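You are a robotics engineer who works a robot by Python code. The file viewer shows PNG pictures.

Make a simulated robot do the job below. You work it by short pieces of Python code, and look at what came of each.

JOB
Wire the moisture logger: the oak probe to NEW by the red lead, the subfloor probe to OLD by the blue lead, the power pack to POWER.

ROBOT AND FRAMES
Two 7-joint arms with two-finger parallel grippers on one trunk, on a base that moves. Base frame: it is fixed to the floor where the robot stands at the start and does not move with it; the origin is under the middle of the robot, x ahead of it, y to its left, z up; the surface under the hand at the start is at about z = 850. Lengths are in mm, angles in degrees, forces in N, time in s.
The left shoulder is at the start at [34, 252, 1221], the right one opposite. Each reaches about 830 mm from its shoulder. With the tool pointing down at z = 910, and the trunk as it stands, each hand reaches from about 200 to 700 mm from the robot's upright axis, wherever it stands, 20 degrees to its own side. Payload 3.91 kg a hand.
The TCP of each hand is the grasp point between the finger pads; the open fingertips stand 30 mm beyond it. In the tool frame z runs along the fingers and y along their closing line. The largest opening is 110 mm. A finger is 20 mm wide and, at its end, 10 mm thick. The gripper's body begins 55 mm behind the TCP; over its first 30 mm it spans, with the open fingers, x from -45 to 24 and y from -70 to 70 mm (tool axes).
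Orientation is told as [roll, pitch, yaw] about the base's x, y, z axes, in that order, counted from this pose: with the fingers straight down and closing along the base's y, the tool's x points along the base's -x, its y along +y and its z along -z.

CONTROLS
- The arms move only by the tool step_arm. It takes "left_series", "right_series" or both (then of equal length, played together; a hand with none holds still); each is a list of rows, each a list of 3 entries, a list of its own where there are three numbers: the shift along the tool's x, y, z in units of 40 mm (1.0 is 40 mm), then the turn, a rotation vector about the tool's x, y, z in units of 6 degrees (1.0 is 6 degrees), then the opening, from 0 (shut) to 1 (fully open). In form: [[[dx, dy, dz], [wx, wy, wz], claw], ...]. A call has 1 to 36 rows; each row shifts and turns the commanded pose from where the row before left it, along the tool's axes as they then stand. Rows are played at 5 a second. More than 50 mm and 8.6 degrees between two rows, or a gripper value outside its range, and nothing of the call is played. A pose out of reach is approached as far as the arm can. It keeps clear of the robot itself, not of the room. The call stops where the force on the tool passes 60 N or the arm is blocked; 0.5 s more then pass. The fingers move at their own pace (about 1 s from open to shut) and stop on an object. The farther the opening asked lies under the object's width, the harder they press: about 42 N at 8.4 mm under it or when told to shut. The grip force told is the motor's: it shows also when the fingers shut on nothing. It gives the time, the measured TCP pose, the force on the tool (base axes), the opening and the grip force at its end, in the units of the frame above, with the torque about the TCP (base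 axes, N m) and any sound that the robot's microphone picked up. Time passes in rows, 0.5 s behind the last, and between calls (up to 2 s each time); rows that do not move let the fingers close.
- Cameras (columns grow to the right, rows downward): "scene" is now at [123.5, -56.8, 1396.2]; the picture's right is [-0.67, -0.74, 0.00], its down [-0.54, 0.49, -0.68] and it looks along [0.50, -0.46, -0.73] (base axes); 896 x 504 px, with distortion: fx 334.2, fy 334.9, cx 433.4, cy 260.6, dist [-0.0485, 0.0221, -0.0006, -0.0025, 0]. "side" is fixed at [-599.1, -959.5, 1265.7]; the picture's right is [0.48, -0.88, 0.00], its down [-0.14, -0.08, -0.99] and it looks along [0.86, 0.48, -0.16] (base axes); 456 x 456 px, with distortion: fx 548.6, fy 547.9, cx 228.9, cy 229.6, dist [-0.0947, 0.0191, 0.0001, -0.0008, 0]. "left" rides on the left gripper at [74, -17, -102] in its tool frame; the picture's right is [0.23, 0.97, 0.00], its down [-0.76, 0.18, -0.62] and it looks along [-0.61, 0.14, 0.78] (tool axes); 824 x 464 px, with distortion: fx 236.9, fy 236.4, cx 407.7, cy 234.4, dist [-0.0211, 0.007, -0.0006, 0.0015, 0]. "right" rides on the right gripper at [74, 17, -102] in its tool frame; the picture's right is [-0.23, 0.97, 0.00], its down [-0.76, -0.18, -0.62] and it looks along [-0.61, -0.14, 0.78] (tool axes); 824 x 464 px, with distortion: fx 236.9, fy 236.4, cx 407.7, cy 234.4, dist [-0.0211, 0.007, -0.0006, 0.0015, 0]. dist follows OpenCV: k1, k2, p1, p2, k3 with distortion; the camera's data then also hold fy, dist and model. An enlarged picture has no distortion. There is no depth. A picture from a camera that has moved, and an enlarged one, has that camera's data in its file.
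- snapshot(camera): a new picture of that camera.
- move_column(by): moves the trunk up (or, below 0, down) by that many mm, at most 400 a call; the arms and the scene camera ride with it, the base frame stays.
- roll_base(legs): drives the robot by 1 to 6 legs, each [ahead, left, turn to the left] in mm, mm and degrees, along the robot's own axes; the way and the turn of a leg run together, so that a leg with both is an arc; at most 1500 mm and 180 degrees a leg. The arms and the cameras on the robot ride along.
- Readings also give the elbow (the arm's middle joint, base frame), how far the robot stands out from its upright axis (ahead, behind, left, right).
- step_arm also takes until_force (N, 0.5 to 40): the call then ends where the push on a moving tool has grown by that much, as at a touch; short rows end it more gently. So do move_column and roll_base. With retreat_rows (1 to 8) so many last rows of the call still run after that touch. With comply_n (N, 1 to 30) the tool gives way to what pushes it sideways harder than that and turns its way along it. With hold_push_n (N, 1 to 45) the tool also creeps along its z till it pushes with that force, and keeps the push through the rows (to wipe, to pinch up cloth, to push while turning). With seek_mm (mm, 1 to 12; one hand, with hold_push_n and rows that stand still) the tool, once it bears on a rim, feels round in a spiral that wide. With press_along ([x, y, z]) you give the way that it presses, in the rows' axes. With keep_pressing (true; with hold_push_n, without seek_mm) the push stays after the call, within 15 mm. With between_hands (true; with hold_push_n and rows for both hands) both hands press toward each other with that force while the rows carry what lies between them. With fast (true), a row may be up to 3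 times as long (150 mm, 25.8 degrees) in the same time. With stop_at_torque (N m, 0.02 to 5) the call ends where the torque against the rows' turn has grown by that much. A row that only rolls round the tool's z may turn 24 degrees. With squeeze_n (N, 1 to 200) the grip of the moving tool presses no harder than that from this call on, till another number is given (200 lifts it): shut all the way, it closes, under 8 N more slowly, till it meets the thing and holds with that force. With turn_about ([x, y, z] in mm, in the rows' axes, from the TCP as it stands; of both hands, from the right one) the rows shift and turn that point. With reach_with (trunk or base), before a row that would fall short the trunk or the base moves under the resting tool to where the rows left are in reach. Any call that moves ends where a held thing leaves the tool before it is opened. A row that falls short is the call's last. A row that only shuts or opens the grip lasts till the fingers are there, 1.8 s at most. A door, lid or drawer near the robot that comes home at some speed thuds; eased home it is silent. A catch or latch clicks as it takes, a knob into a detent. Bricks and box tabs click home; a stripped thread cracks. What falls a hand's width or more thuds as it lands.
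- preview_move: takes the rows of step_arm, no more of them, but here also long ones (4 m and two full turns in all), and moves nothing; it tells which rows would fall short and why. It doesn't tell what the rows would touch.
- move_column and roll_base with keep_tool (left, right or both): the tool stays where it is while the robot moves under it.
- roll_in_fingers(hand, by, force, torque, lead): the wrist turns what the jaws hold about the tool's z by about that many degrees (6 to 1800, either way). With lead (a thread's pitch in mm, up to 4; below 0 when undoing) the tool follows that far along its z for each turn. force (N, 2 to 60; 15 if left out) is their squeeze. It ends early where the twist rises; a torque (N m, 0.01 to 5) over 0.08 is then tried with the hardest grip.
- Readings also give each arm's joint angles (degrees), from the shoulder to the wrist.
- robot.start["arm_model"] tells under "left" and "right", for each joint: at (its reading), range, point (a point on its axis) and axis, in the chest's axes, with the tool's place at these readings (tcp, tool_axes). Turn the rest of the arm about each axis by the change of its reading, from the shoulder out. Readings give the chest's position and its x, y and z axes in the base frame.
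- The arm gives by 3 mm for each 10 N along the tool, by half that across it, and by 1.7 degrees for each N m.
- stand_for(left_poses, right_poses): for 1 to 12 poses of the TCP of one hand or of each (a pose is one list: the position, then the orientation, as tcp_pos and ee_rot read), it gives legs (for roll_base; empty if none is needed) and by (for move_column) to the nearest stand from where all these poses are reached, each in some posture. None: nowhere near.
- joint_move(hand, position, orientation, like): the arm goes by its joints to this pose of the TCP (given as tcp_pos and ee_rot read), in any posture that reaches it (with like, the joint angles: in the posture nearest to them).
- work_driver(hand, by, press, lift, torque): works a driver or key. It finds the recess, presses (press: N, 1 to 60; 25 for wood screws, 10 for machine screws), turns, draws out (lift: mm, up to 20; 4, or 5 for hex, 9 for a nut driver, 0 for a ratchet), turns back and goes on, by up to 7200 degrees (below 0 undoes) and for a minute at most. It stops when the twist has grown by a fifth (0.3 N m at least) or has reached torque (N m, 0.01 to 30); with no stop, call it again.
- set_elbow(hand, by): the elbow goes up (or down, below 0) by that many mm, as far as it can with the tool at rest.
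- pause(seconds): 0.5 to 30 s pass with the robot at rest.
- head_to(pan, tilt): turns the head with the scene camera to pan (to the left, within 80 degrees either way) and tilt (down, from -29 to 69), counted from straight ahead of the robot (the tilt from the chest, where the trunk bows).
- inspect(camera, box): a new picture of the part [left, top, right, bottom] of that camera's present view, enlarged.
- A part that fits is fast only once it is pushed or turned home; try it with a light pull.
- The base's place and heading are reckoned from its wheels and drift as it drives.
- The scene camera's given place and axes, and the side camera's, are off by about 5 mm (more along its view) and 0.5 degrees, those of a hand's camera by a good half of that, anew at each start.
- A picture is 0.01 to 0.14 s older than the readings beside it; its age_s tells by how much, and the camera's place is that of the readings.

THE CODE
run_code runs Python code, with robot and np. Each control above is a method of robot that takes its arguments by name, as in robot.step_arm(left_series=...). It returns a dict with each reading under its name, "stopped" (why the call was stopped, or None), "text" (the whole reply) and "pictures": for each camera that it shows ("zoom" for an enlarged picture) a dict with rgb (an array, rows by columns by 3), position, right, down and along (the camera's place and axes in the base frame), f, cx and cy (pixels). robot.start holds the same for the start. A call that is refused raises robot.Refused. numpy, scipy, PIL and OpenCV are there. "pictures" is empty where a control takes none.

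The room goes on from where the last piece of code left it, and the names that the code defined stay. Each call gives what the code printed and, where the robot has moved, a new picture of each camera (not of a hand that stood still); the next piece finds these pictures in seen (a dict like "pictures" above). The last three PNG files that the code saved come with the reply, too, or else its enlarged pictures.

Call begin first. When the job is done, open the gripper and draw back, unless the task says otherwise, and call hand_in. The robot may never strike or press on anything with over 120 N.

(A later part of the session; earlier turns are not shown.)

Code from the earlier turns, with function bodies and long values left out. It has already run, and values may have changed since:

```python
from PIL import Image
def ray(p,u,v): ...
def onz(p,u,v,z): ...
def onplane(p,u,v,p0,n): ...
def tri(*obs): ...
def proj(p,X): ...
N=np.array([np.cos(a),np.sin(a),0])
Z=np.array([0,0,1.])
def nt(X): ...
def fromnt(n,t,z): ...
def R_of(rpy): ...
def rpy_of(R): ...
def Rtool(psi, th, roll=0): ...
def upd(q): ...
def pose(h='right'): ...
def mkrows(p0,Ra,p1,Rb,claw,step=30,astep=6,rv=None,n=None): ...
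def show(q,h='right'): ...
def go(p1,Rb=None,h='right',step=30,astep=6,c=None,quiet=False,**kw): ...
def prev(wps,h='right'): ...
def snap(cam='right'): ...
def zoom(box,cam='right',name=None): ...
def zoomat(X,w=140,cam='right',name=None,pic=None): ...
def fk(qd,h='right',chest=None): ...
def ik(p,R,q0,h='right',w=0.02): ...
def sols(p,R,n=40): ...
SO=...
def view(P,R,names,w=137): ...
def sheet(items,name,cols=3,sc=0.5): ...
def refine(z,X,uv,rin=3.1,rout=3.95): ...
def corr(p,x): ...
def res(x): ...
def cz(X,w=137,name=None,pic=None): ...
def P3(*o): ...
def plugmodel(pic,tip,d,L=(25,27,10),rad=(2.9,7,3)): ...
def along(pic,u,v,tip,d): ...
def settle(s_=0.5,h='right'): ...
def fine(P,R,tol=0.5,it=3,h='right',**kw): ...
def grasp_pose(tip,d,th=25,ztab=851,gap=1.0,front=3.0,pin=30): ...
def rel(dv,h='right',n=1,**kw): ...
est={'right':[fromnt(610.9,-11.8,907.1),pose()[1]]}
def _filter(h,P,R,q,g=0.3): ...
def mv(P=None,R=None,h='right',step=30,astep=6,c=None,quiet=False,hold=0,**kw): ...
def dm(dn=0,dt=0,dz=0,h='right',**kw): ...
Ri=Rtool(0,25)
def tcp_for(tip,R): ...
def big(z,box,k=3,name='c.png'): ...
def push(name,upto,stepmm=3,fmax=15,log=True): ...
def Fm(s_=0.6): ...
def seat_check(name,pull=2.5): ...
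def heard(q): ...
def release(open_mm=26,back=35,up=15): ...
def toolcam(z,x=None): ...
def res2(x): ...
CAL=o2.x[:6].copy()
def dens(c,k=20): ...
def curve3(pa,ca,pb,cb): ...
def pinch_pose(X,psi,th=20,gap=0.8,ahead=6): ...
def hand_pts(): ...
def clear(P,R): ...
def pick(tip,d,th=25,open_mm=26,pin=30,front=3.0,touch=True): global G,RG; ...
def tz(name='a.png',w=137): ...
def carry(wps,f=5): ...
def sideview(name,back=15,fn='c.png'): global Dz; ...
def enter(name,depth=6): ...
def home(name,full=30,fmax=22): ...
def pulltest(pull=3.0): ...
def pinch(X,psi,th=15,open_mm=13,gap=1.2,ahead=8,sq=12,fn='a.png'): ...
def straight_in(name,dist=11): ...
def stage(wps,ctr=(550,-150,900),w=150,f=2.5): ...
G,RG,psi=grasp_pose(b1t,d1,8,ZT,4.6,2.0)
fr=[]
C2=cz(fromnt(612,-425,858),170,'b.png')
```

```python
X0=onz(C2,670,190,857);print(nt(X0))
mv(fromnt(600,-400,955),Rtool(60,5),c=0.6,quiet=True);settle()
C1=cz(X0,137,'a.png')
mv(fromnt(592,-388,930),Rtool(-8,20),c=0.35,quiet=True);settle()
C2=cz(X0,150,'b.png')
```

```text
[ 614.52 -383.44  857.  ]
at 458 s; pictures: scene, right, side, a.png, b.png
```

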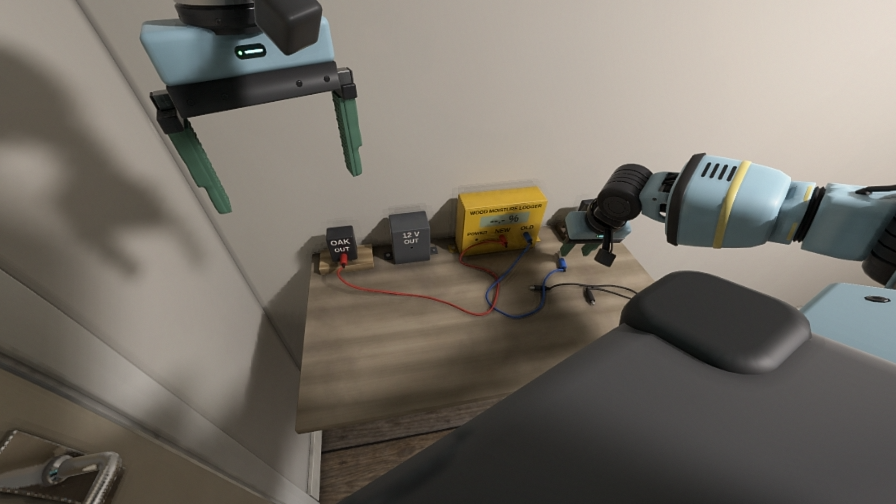

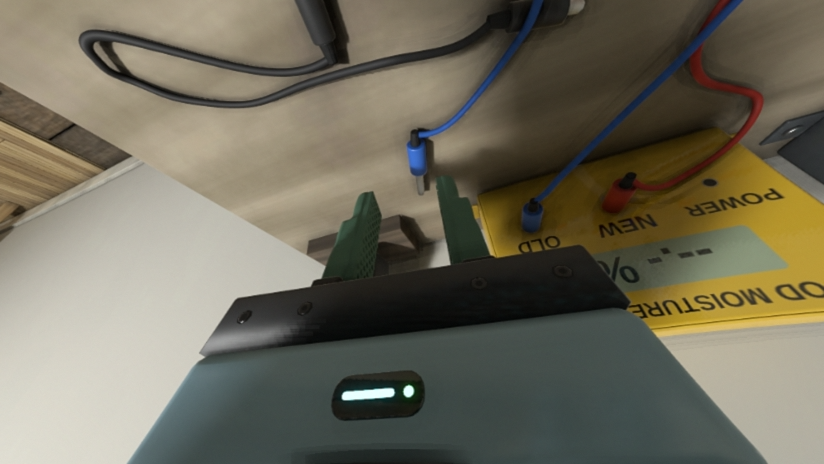

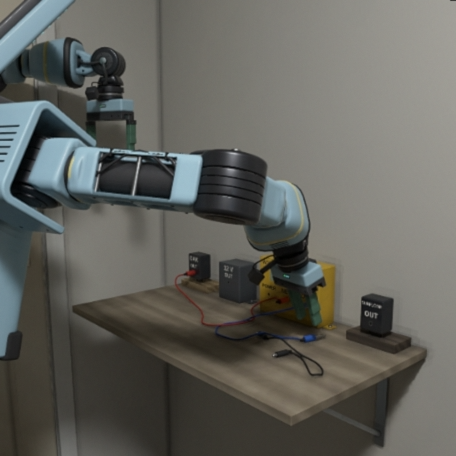

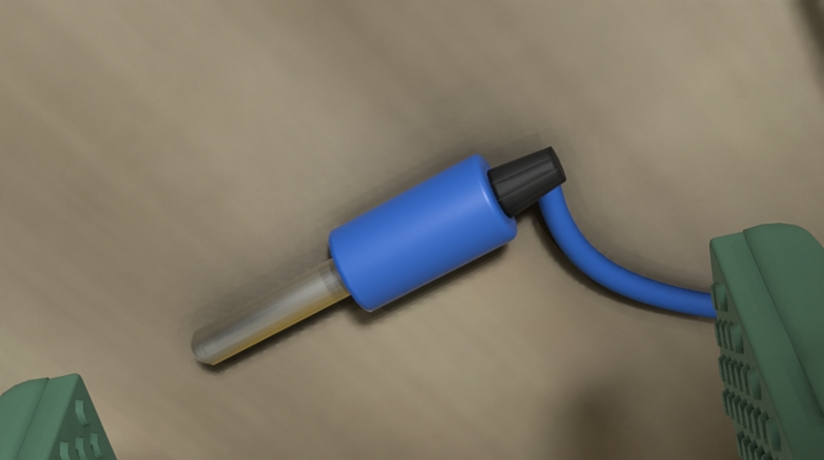

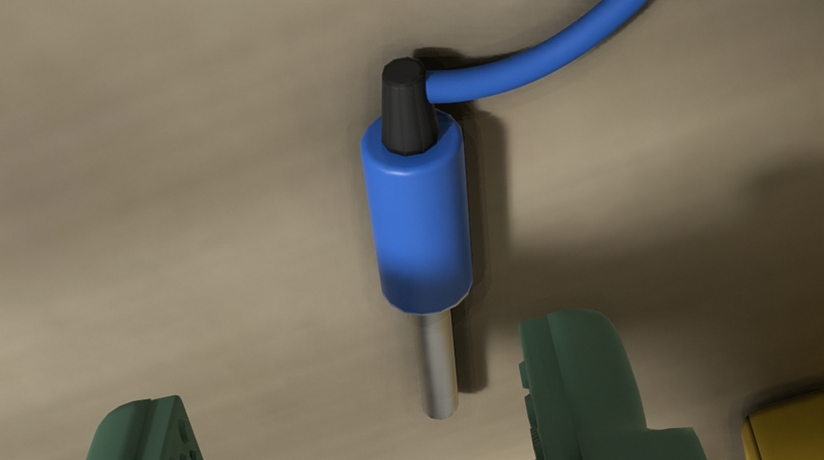

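```python
def locate(Cs,ts,bs,Ca,ta,ba,zt=856.8,zb=857.8):
    a=P3((Cs,*ts),(Ca,*ta));b=P3((Cs,*bs),(Ca,*ba));print('len',np.linalg.norm(a-b))
    tA=onz(Ca,*ta,zt);bA=onz(Ca,*ba,zb);tS=onz(Cs,*ts,zt);bS=onz(Cs,*bs,zb)
    d=(tA-bA)*[1,1,0];d/=np.linalg.norm(d)
    tip=tA+d*0.75*((tS-tA)@d)
    print('along view',nt(tA),nt(bA),'side view',nt(tS),nt(bS),'->',nt(tip));return tip,d
b1t,d1=locate(C1,(197,348),(559,163),C2,(440,407),(403,73))
ok=pick(b1t,d1,open_mm=24);print(ok)
g1=tz('a.png')
if ok:
    mv(c=0.0,hold=4,squeeze_n=200)
    g2=tz('b.png')
```

```text
[ 655.56 -391.34  852.94] [0.19 0.19]
[ 590.44 -375.87  854.85] [0.04 0.04]
len 66.96704027647809
along view [ 650.97 -390.47  856.8 ] [ 588.34 -375.47  857.8 ] side view [ 653.56 -392.62  856.8 ] [ 589.75 -377.17  857.8 ] -> [ 653.17 -391.    856.8 ]
G [ 599.94 -378.25  882.72] -13.473549990078295 {'pack': 243.4, 'logger': 64.4, 'oak': 403.2, 'sub': 91.4, 'wall': 128.1, 'shelf': 69.4}
t 463.7 stop stopped in row 9 (right hand): the force on the tool changed by as much as was asked; the commanded pose now lies on the row's line, as far along as the tool got | ntz [ 600.04 -377.33  882.4 ] rot [-0.5, -24.9, -33.2] F(ntz) [ 0.09  0.35 -0.3 ] w 24.6 g 0.2 
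   q [70.2, 82.7, -79.2, 100.3, 55.7, -53.4, 65.2] elbow [ 284.4  -512.11 1180.5 ]
    ["right joints allow a turn about the tool's z of: [110.0, -240.0]", "stopped in row 9 (right hand): the force on the tool changed by as much as was asked; the commanded pose now lies on the row's line, as far along as the tool got"]
   est [ 600.04 -377.33  882.4 ] torque [0.   0.   0.04]
touch z 882.4
True
t 465.8 stop None | ntz [ 601.96 -377.06  882.9 ] rot [-0.5, -24.9, -33.2] F(ntz) [ 0.14 -0.38  0.  ] w 12.5 g 41.9 
   q [70.3, 82.7, -79.1, 100.1, 55.9, -53.5, 65.0] elbow [ 286.44 -512.44 1183.1 ]
    ["right joints allow a turn about the tool's z of: [110.0, -240.0]"]
   est [ 600.99 -377.5   882.95] torque [0.02 0.01 0.02]
at 466 s; pictures: scene, right, side, a.png, b.png
```

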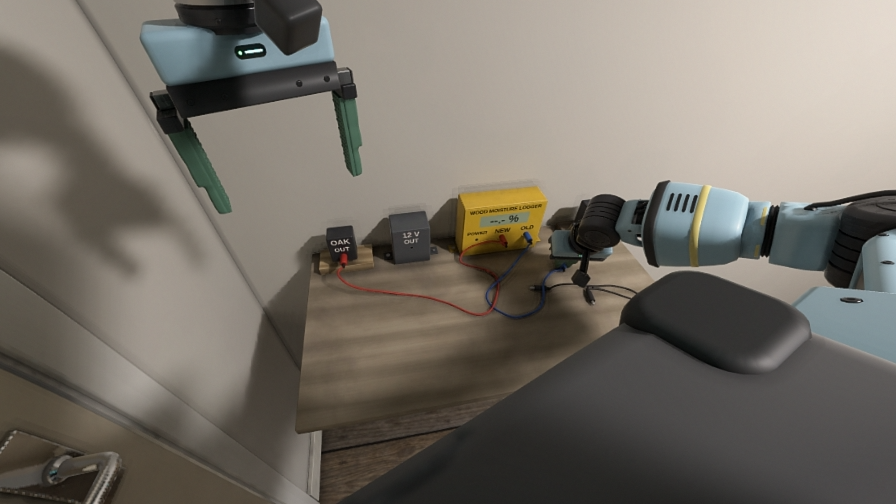

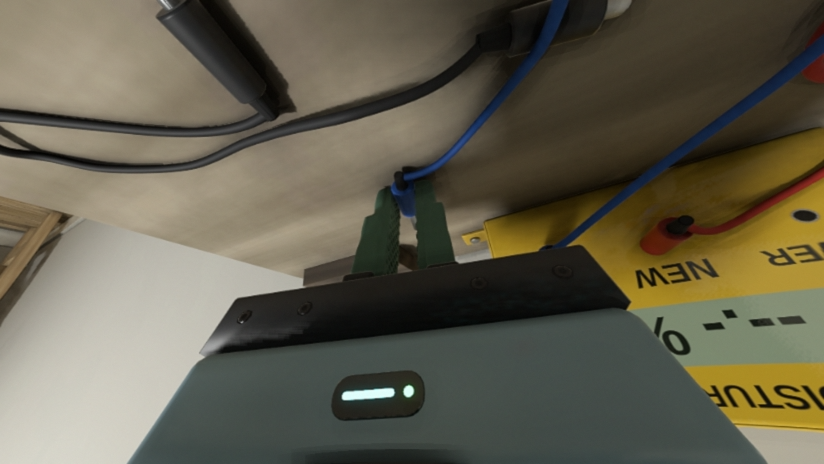

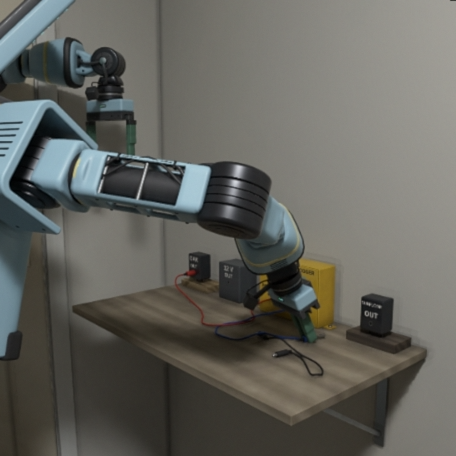

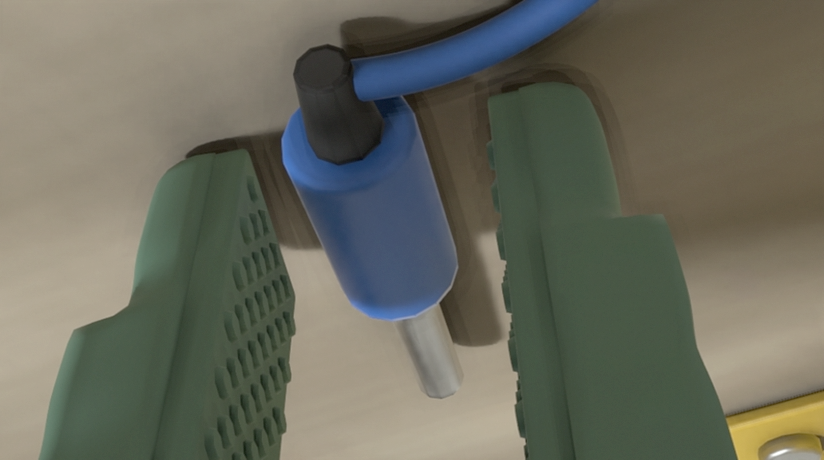

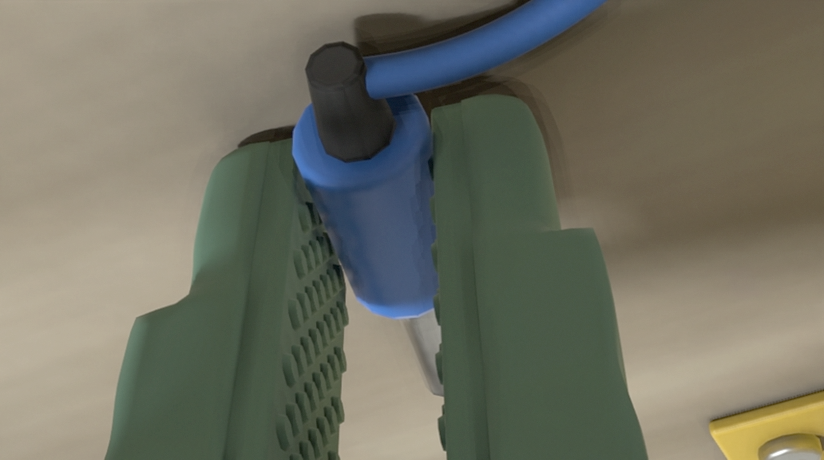

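```python
tc=toolcam(g2)
for dn,dz in [(54,-24.6),(51,-24.6),(54,-26.6)]:
    tip=Ri.T@fromnt(dn,0,dz);ax=Ri.T@N;up=Ri.T@Z
    print(dn,dz,'relief',proj(tc,tip-66*ax),'front top',proj(tc,tip-30*ax+7*up),'tip top',proj(tc,tip-1*ax+2.9*up))
mv(c=17/110,hold=3,quiet=True)
mv(est['right'][0]-d1*2.7-Z*0.3,step=1.5,quiet=True)
mv(c=0.0,hold=4)
g2=tz('b.png')
```

```text
54 -24.6 relief [334.7   75.19] front top [416.17 327.21] tip top [454.36 405.54]
51 -24.6 relief [326.74  54.05] front top [411.06 314.24] tip top [450.57 395.65]
54 -26.6 relief [333.03  58.39] front top [414.35 312.02] tip top [452.62 392.21]
t 469.2 stop None | ntz [ 598.16 -378.01  881.2 ] rot [-0.4, -24.9, -33.3] F(ntz) [-0.98  0.07 -0.6 ] w 12.4 g 42.0 
   q [70.1, 83.0, -79.2, 100.7, 55.5, -53.4, 65.6] elbow [ 283.05 -514.52 1184.9 ]
    ["right joints allow a turn about the tool's z of: [100.0, -240.0]"]
   est [ 598.4  -377.39  881.9 ] torque [-0.01 -0.01  0.01]
at 469 s; pictures: scene, side, b.png
```

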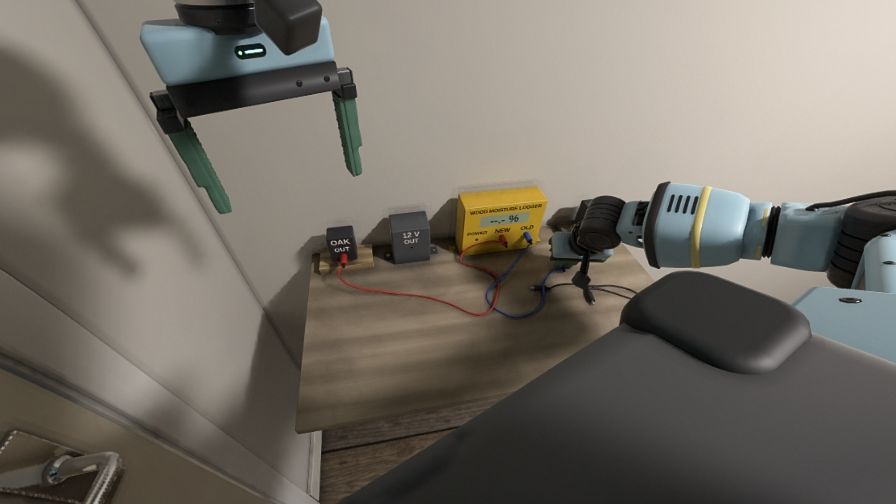

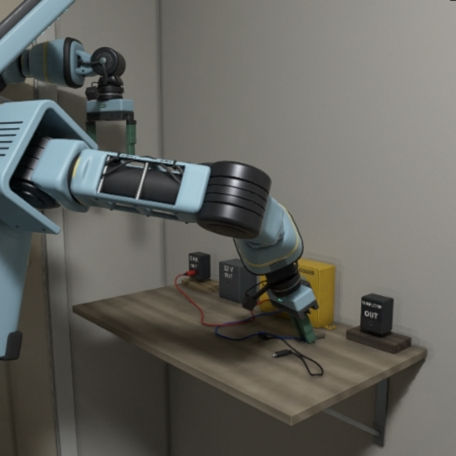

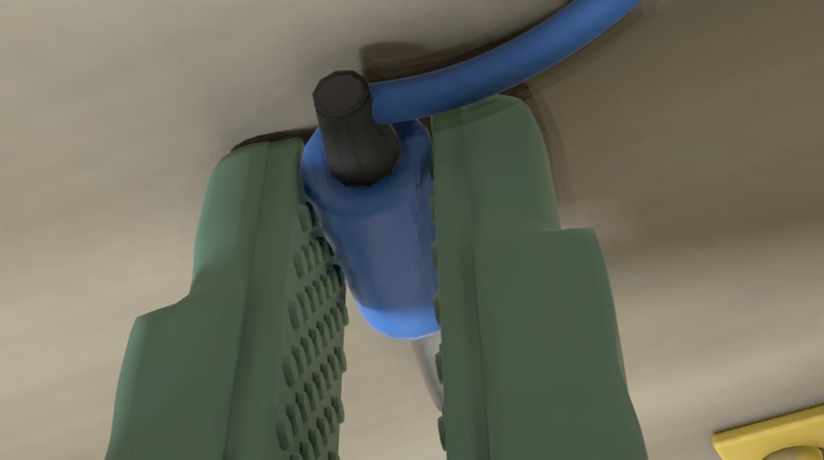

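```python
TIP=Ri.T@fromnt(55,-0.5,-25.0)
carry([(est['right'][0]+fromnt(-6,-10,35),RG),(tcp_for(SO['SUB']-N*30,Ri),Ri),(tcp_for(SO['SUB']-N*14,Ri),Ri)],3)
sideview('SUB');g3=tz('a.png')
```

```text
[ 591.92 -387.46  916.51] F [-0.19  1.1  -0.1 ] 12.4 []
[ 597.74 -483.99  924.94] F [-0.48  0.15  0.5 ] 12.4 []
[ 613.23 -484.03  924.88] F [-0.54  1.19 -0.7 ] 12.4 []
rel. to socket px: tip [-98.  37.] pin base [-307.  113.] relief [-569.  209.] per mm [array([ 6.9, -2.5]), array([-9.7, -2.9]), array([  0.5, -11.1])]
at 477 s; pictures: scene, right, side, c.png, a.png
```

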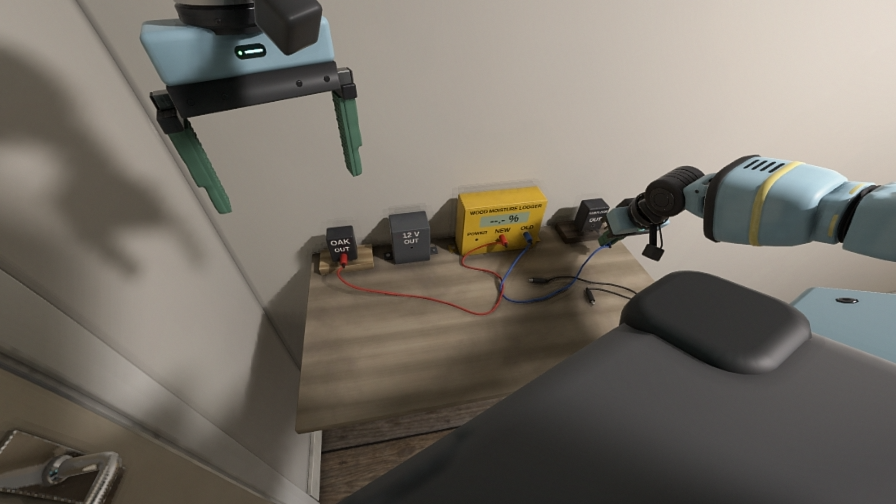

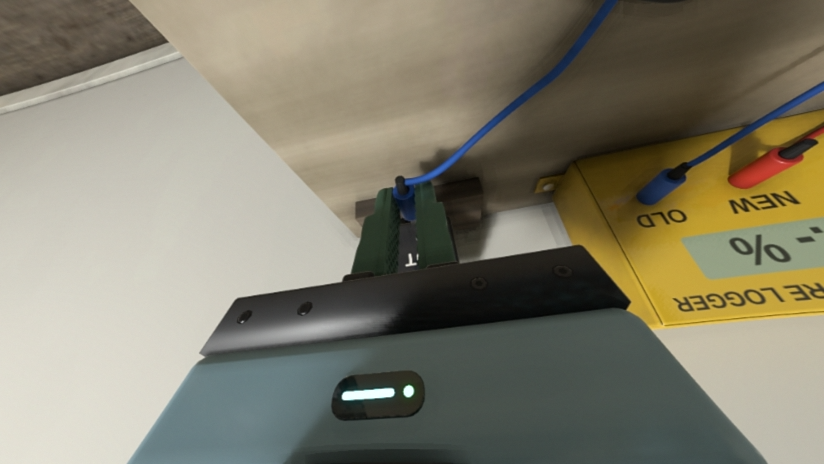

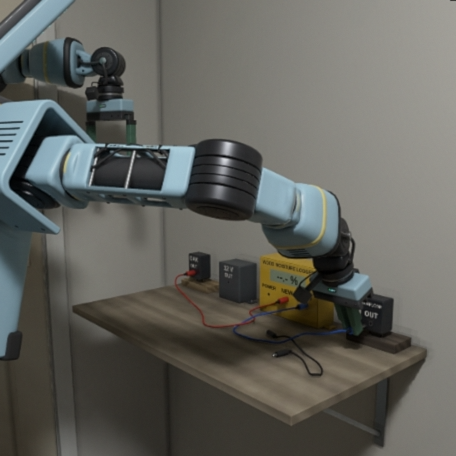

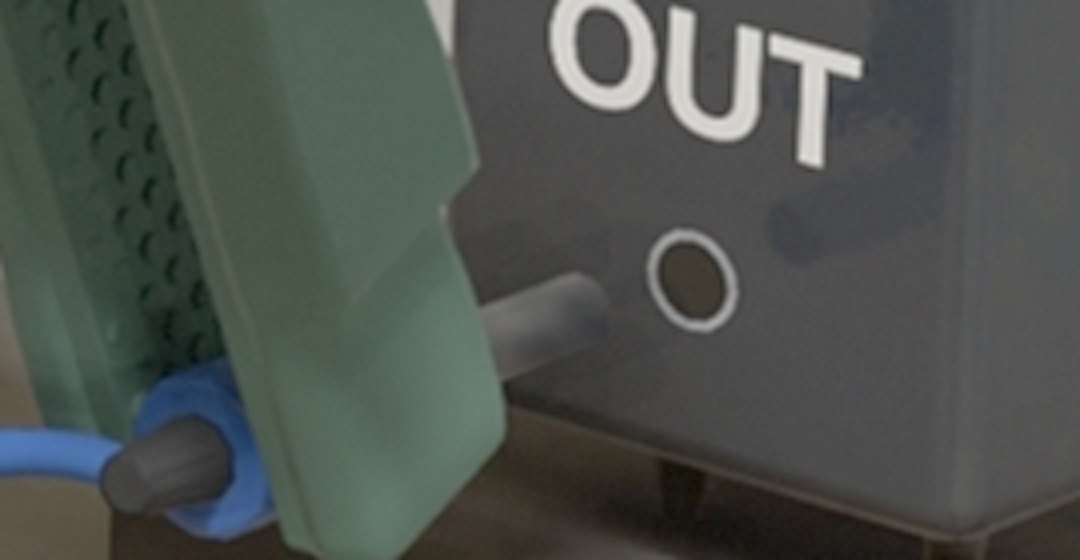

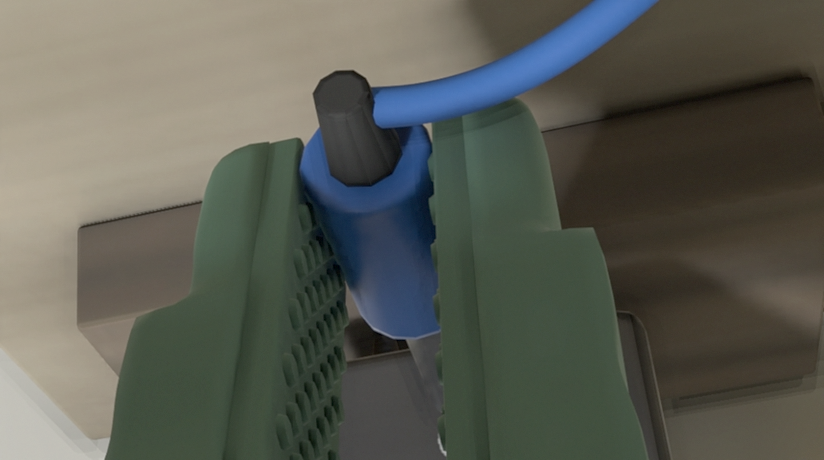

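```python
dm(9,-0.3,-1.0,step=3,until_force=3,quiet=True)
sideview('SUB',fn='b.png')
ok=straight_in('SUB')
if ok: sn=home('SUB')
sideview('SUB');g3=tz('a.png')
```

```text
rel. to socket px: tip [-35.  28.] pin base [-243.  104.] relief [-501.  199.] per mm [array([ 6.8, -2.5]), array([-9.7, -2.8]), array([  0.5, -11. ])]
tip [ 5.97 -0.22 -1.15] F [-0.59  0.74 -0.1 ]
tip [ 8.39 -1.11 -1.35] F [-0.03  0.95 -0.5 ] 12.4 []
tip [10.16 -0.37 -1.64] F [-3.5   2.88  0.  ] 12.4 []
tip [12.21 -0.57 -1.04] F [-1.79  2.01 -0.6 ] 12.4 []
tip [16.6  -0.12 -1.34] F [-2.77  0.59 -0.9 ] 12.4 []
tip [16.33 -0.59 -0.93] F [-7.3   1.92  0.  ] 12.4 []
tip [17.31 -0.27 -1.72] F [-10.79   0.12   0.  ] 12.4 []
tip [21.38  0.74 -0.82] F [-8.81  1.69  0.2 ] 12.4 []
tip [25.89 -0.05 -1.23] F [-9.01  2.25  1.3 ] 12.4 []
tip [28.43  0.52 -0.83] F [-9.36  2.34  0.  ] 12.4 []
tip [28.85  0.03 -0.82] F [-8.52  0.31 -0.7 ] 12.4 ['heard: snap']
tip [29.13  0.13 -0.92] F [-13.22   2.11   1.6 ] 12.4 []
tip [29.07  0.04 -1.01] F [-18.03   2.16   1.6 ] 12.4 []
rel. to socket px: tip [203. -65.] pin base [5. 8.] relief [-243.   99.] per mm [array([ 6.5, -2.4]), array([-9.6, -2.7]), array([  0.5, -10.8])]
at 499 s; pictures: scene, right, side, b.png, c.png, a.png
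```

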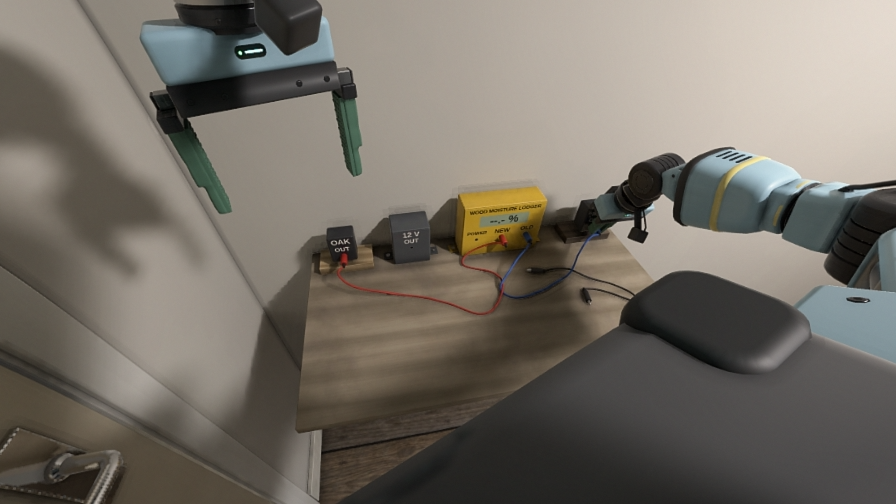

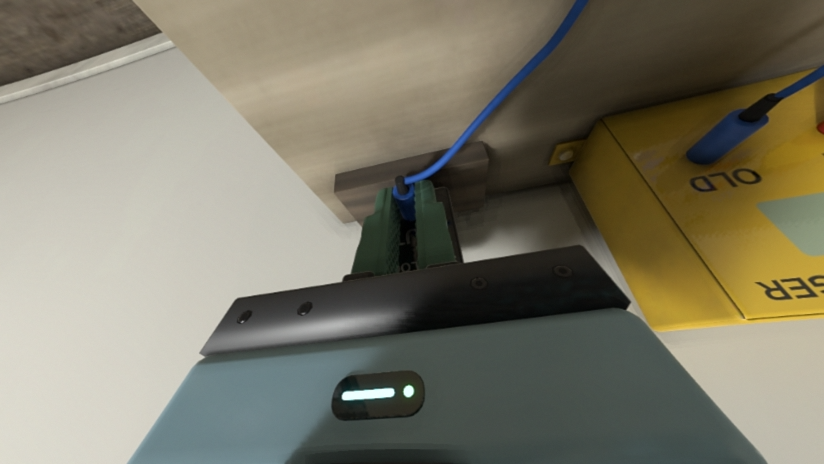

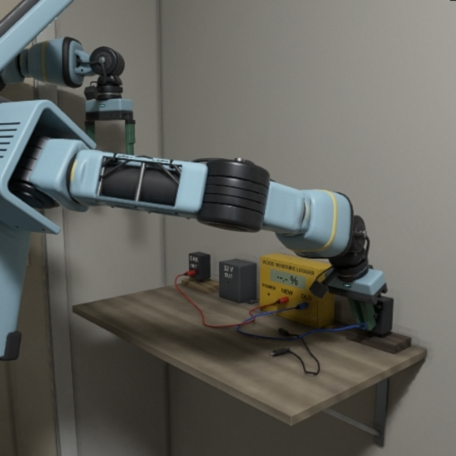

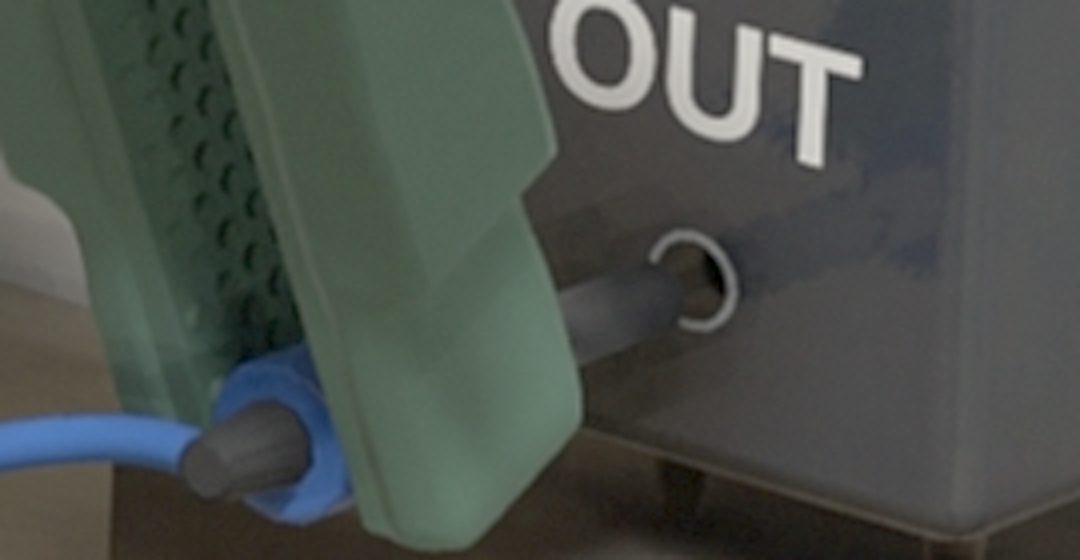

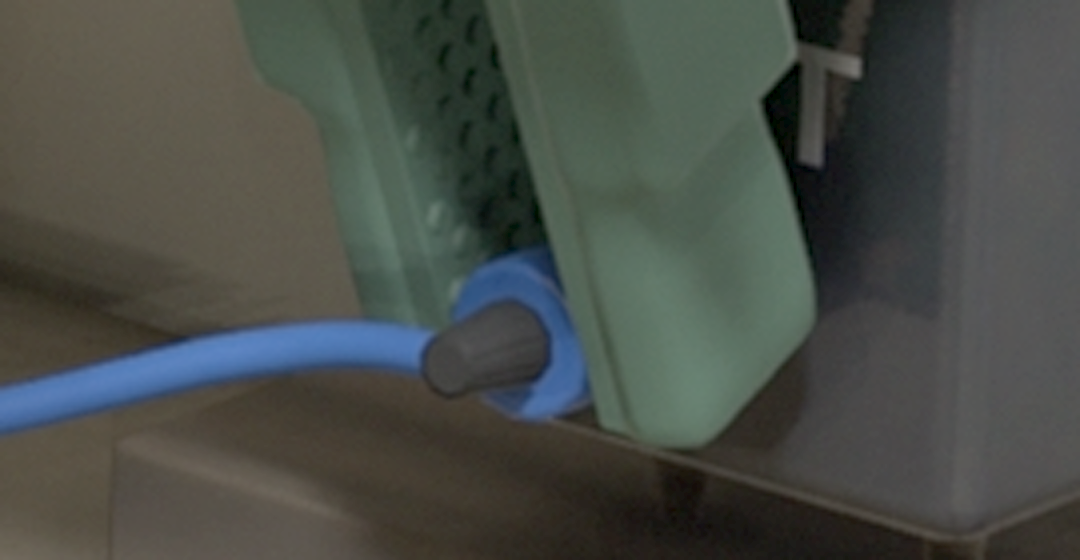

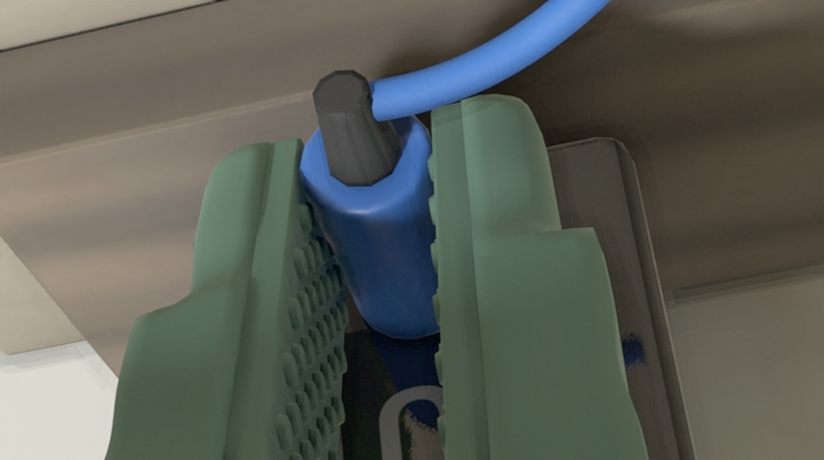

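```python
pulltest()
release(26,25,30)
sideview('SUB',fn='a.png')
dm(-15,0,25,quiet=True)
mv(fromnt(540,-370,990),Rtool(0,-5),c=1.0,quiet=True);settle()
OV=corr(zoom([220,30,620,255],name='b.png'),CAL)
```

```text
pull [ 3.43 -2.69 -1.  ] moved [-0.74  0.58 -0.8 ]
  rest [-0.55 -1.69 -0.1 ] moved [-0.74  0.58 -0.7 ]
t 510.6 stop None | ntz [ 631.68 -481.81  954.2 ] rot [0.0, -25.1, -19.8] F(ntz) [-0.08  0.5   0.  ] w 26.6 g 0.1 
   q [71.2, 90.3, -71.3, 85.3, 83.3, -49.4, 18.7] elbow [ 258.46 -528.26 1212.2 ]
    ["right joints allow a turn about the tool's z of: [150.0, -190.0]"]
   est [ 631.26 -481.85  954.9 ] torque [-0.02 -0.01  0.02]
rel. to socket px: tip [  17. -344.] pin base [-189. -275.] relief [-446. -189.] per mm [array([ 6.7, -2.3]), array([-9.7, -2.6]), array([  0.5, -11. ])]
at 513 s; pictures: scene, right, side, a.png, b.png
```

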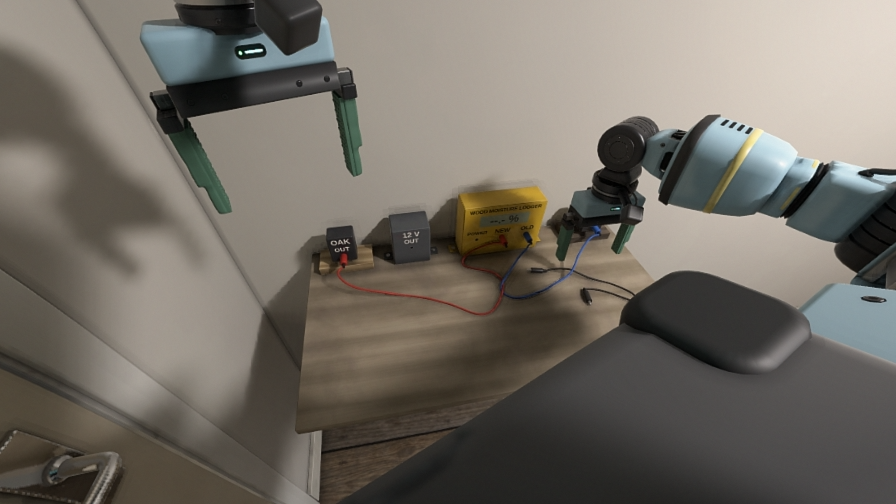

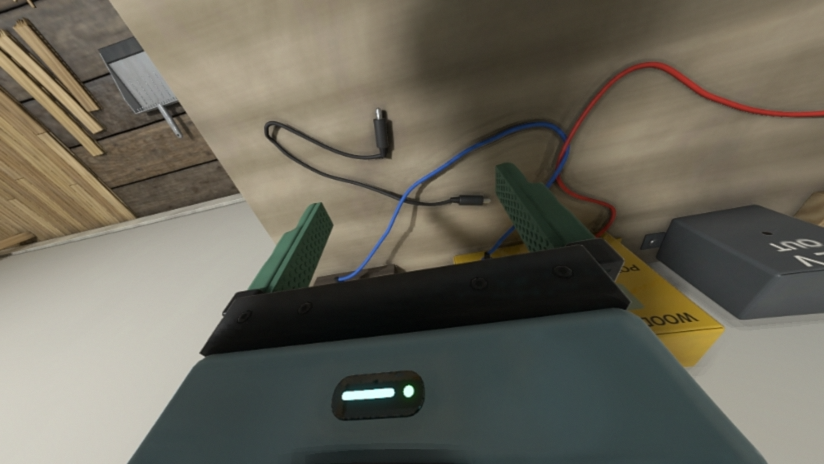

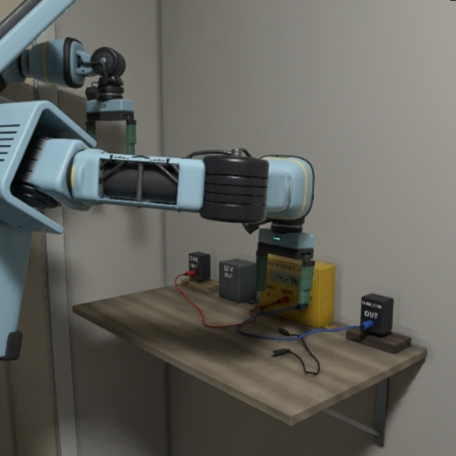

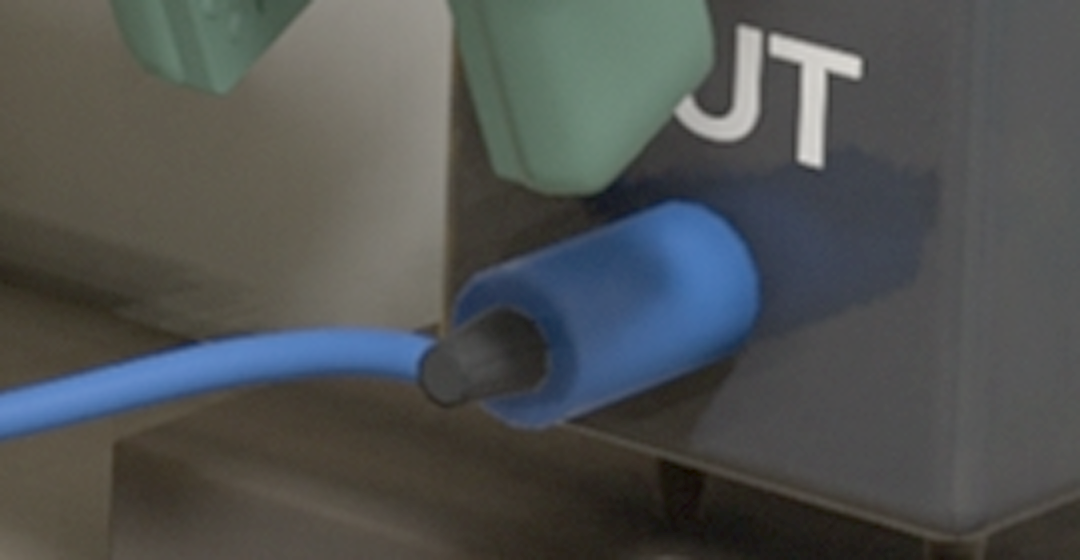

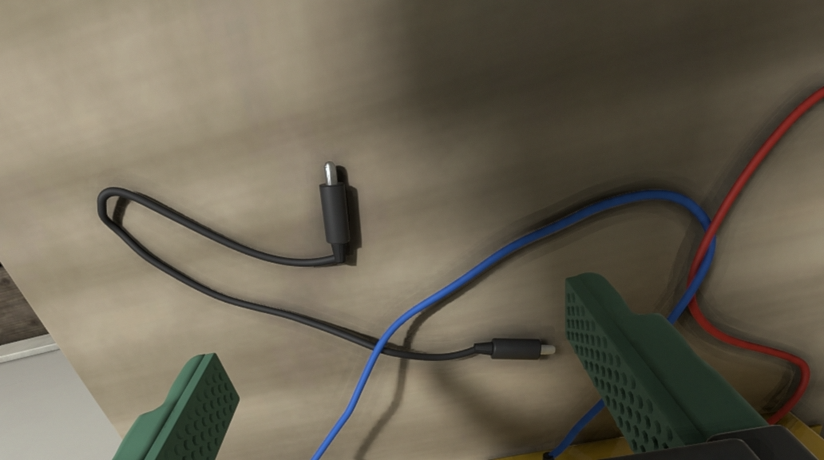

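```python
X0=onz(OV,335,215,857);print(nt(X0),nt(onz(OV,329,163,857)),nt(onz(OV,340,262,857)))
pv=prev([(fromnt(500,-400,960),Rtool(85,5)),(fromnt(525,-400,935),Rtool(170,20)),(fromnt(505,-398,883),Rtool(170,25)),(fromnt(505,-398,940),Rtool(170,25)),(fromnt(480,-330,950),Rtool(85,25)),(fromnt(520,-200,950),Rtool(30,25)),(fromnt(620,-40,925),Rtool(0,25))])
if 'every row' in pv['text']:
    mv(fromnt(500,-385,955),Rtool(85,5),c=0.7,quiet=True);settle()
    C1=cz(X0,137,'a.png')
    mv(fromnt(525,-400,935),Rtool(170,20),c=0.35);settle()
    C2=cz(X0,150,'b.png')
```

```text
[ 513.75 -392.35  857.  ] [ 491.88 -388.5   857.  ] [ 535.74 -396.43  857.  ]
19 every row is in reach
t 520.9 stop None | ntz [ 524.41 -400.81  934.6 ] rot [-0.4, -20.0, 150.4] F(ntz) [0.11 0.57 0.5 ] w 38.6 g 0.0 
   q [68.5, 79.8, -63.2, 83.6, 95.8, -95.3, -148.1] elbow [ 300.99 -504.16 1177.5 ]
    ["right joints allow a turn about the tool's z of: [320.0, -20.0]"]
   est [ 524.82 -400.24  934.88] torque [0.04 0.   0.01]
at 521 s; pictures: scene, right, side, a.png, b.png
```

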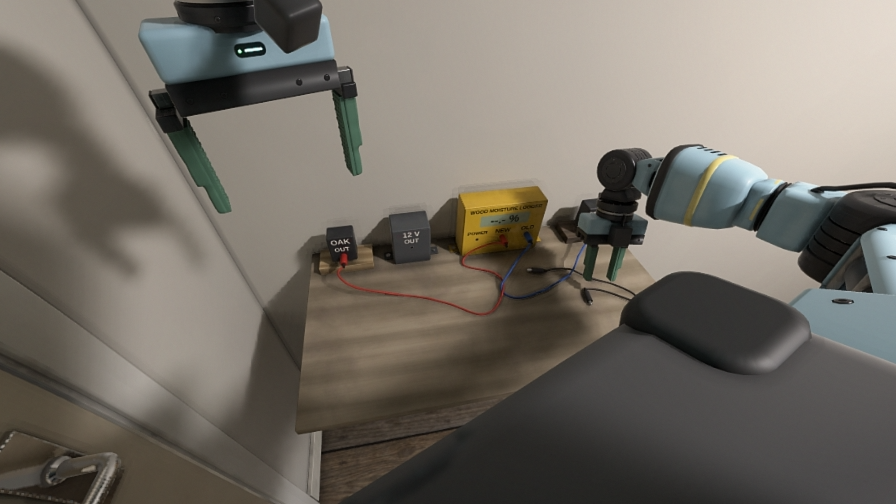

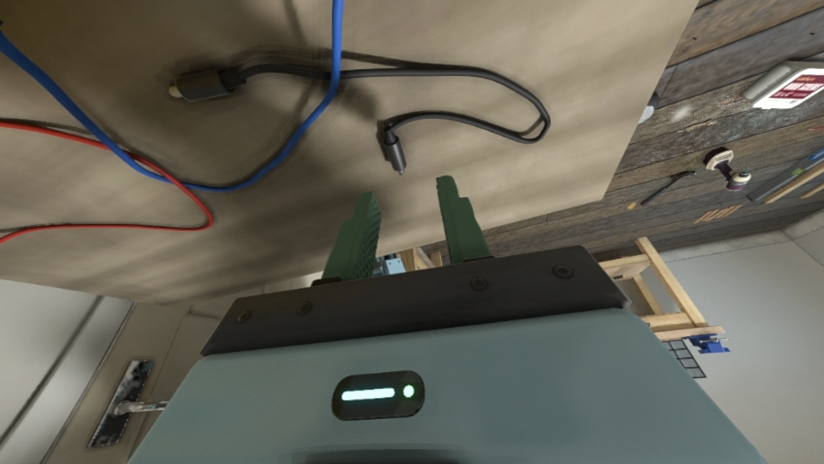

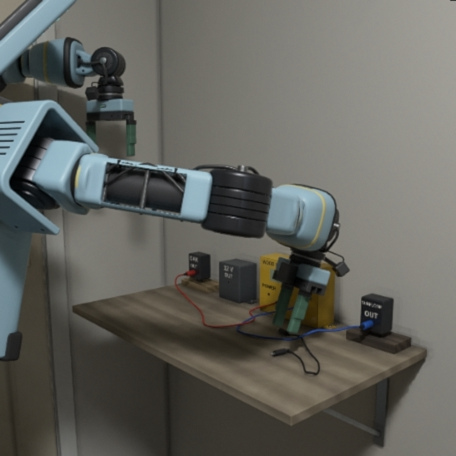

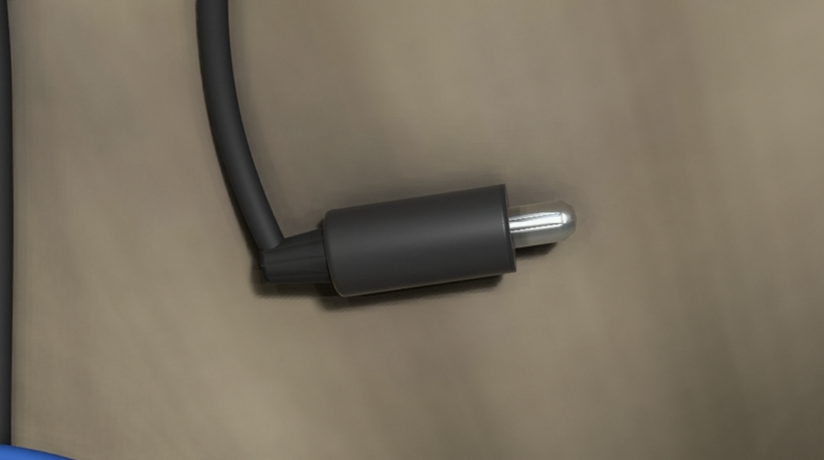

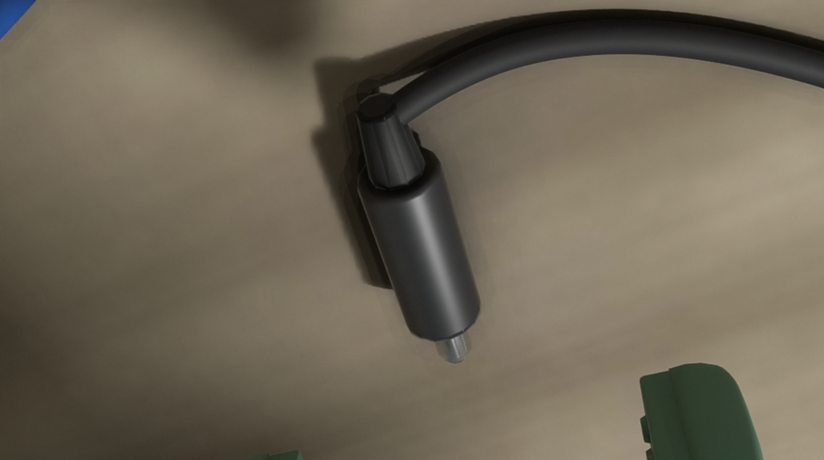

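```python
kt,dk=locate(C1,(576,220),(262,264),C2,(455,350),(376,106),856.1,856.1)
print([np.round(along(C1,u,v,kt,dk),1) for u,v in [(509,226),(505,185),(516,270),(325,213),(338,294),(262,264),(535,202),(538,245)]])
Image.fromarray(plugmodel(C2,kt,dk,L=(9.5,24,9),rad=(2.75,5.5,2.7))).save('a.png')
```

```text
[ 490.75 -388.62  856.51] [1.04 1.04]
[ 535.09 -397.01  857.86] [0.67 0.67]
len 45.147636176187056
along view [ 490.82 -389.57  856.1 ] [ 534.2  -397.21  856.1 ] side view [ 490.73 -387.33  856.1 ] [ 535.62 -395.65  856.1 ] -> [ 490.46 -389.51  856.1 ]
[array([9.4, 1.5]), array([9.2, 3.9]), array([9.2, 7.5]), array([35. ,  3.8]), array([35.2,  7.2]), array([45.4,  1.7]), array([5.3, 1.1]), array([5.6, 4.6])]
at 521 s; pictures: a.png
```

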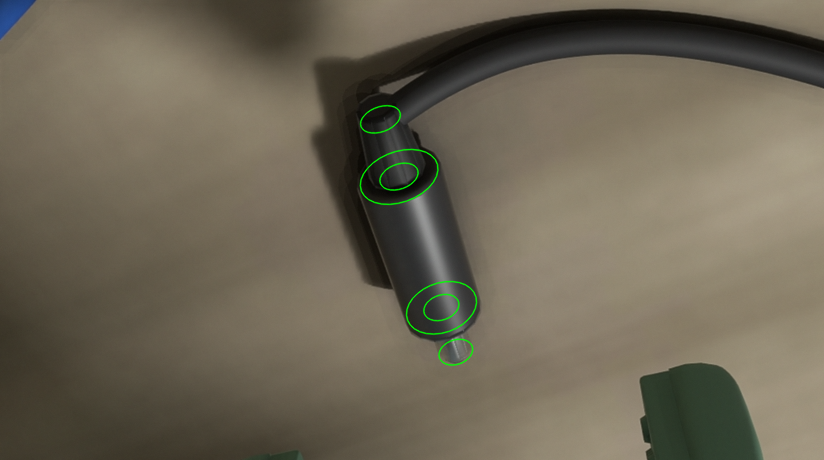

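```python
kt=kt+fromnt(0,0.6,0)
ok=pick(kt,dk,open_mm=22,pin=9.5,front=3.8);print(ok)
g1=tz('a.png')
if ok:
    mv(c=0.0,hold=4,squeeze_n=200)
    g2=tz('b.png')
    tc=toolcam(g2)
    for dn,dz in [(35,-26),(33,-26),(35,-25)]:
        tip=Ri.T@fromnt(dn,0,dz);ax=Ri.T@N;up=Ri.T@Z
        print(dn,dz,'relief',proj(tc,tip-45.5*ax),'front top',proj(tc,tip-9.5*ax+5.75*up),'tip top',proj(tc,tip-1.5*ax+2.5*up))
```

```text
G [ 524.97 -394.99  882.72] 170.0118296249795 {'pack': 274.1, 'logger': 77.0, 'oak': 433.8, 'sub': 28.0, 'wall': 84.5, 'shelf': 69.4}
t 527.1 stop stopped in row 10 (right hand): the force on the tool changed by as much as was asked; the commanded pose now lies on the row's line, as far along as the tool got | ntz [ 524.79 -395.14  881.4 ] rot [0.1, -25.0, 149.9] F(ntz) [-0.71 -0.68 -0.3 ] w 21.9 g 0.0 
   q [67.2, 73.1, -67.6, 74.6, 95.9, -94.2, -151.2] elbow [ 324.65 -478.84 1149.1 ]
    ["right joints allow a turn about the tool's z of: [320.0, -20.0]", "stopped in row 10 (right hand): the force on the tool changed by as much as was asked; the commanded pose now lies on the row's line, as far along as the tool got"]
   est [ 524.79 -395.14  881.4 ] torque [-0.02  0.    0.01]
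touch z 881.4
True
t 528.8 stop None | ntz [ 524.89 -395.11  881.4 ] rot [0.1, -25.0, 149.9] F(ntz) [-0.32  0.31  0.5 ] w 10.3 g 42.0 
   q [67.2, 73.1, -67.6, 74.6, 95.9, -94.1, -151.2] elbow [ 324.65 -478.84 1149.1 ]
    ["right joints allow a turn about the tool's z of: [320.0, -20.0]"]
   est [ 524.9  -395.07  881.69] torque [-0.    0.03  0.01]
35 -26 relief [337.39  73.73] front top [416.25 313.56] tip top [425.98 322.82]
33 -26 relief [332.23  59.92] front top [412.92 304.95] tip top [422.92 314.74]
35 -25 relief [338.23  82.09] front top [417.16 321.06] tip top [426.87 329.97]
at 529 s; pictures: scene, right, side, a.png, b.png
```

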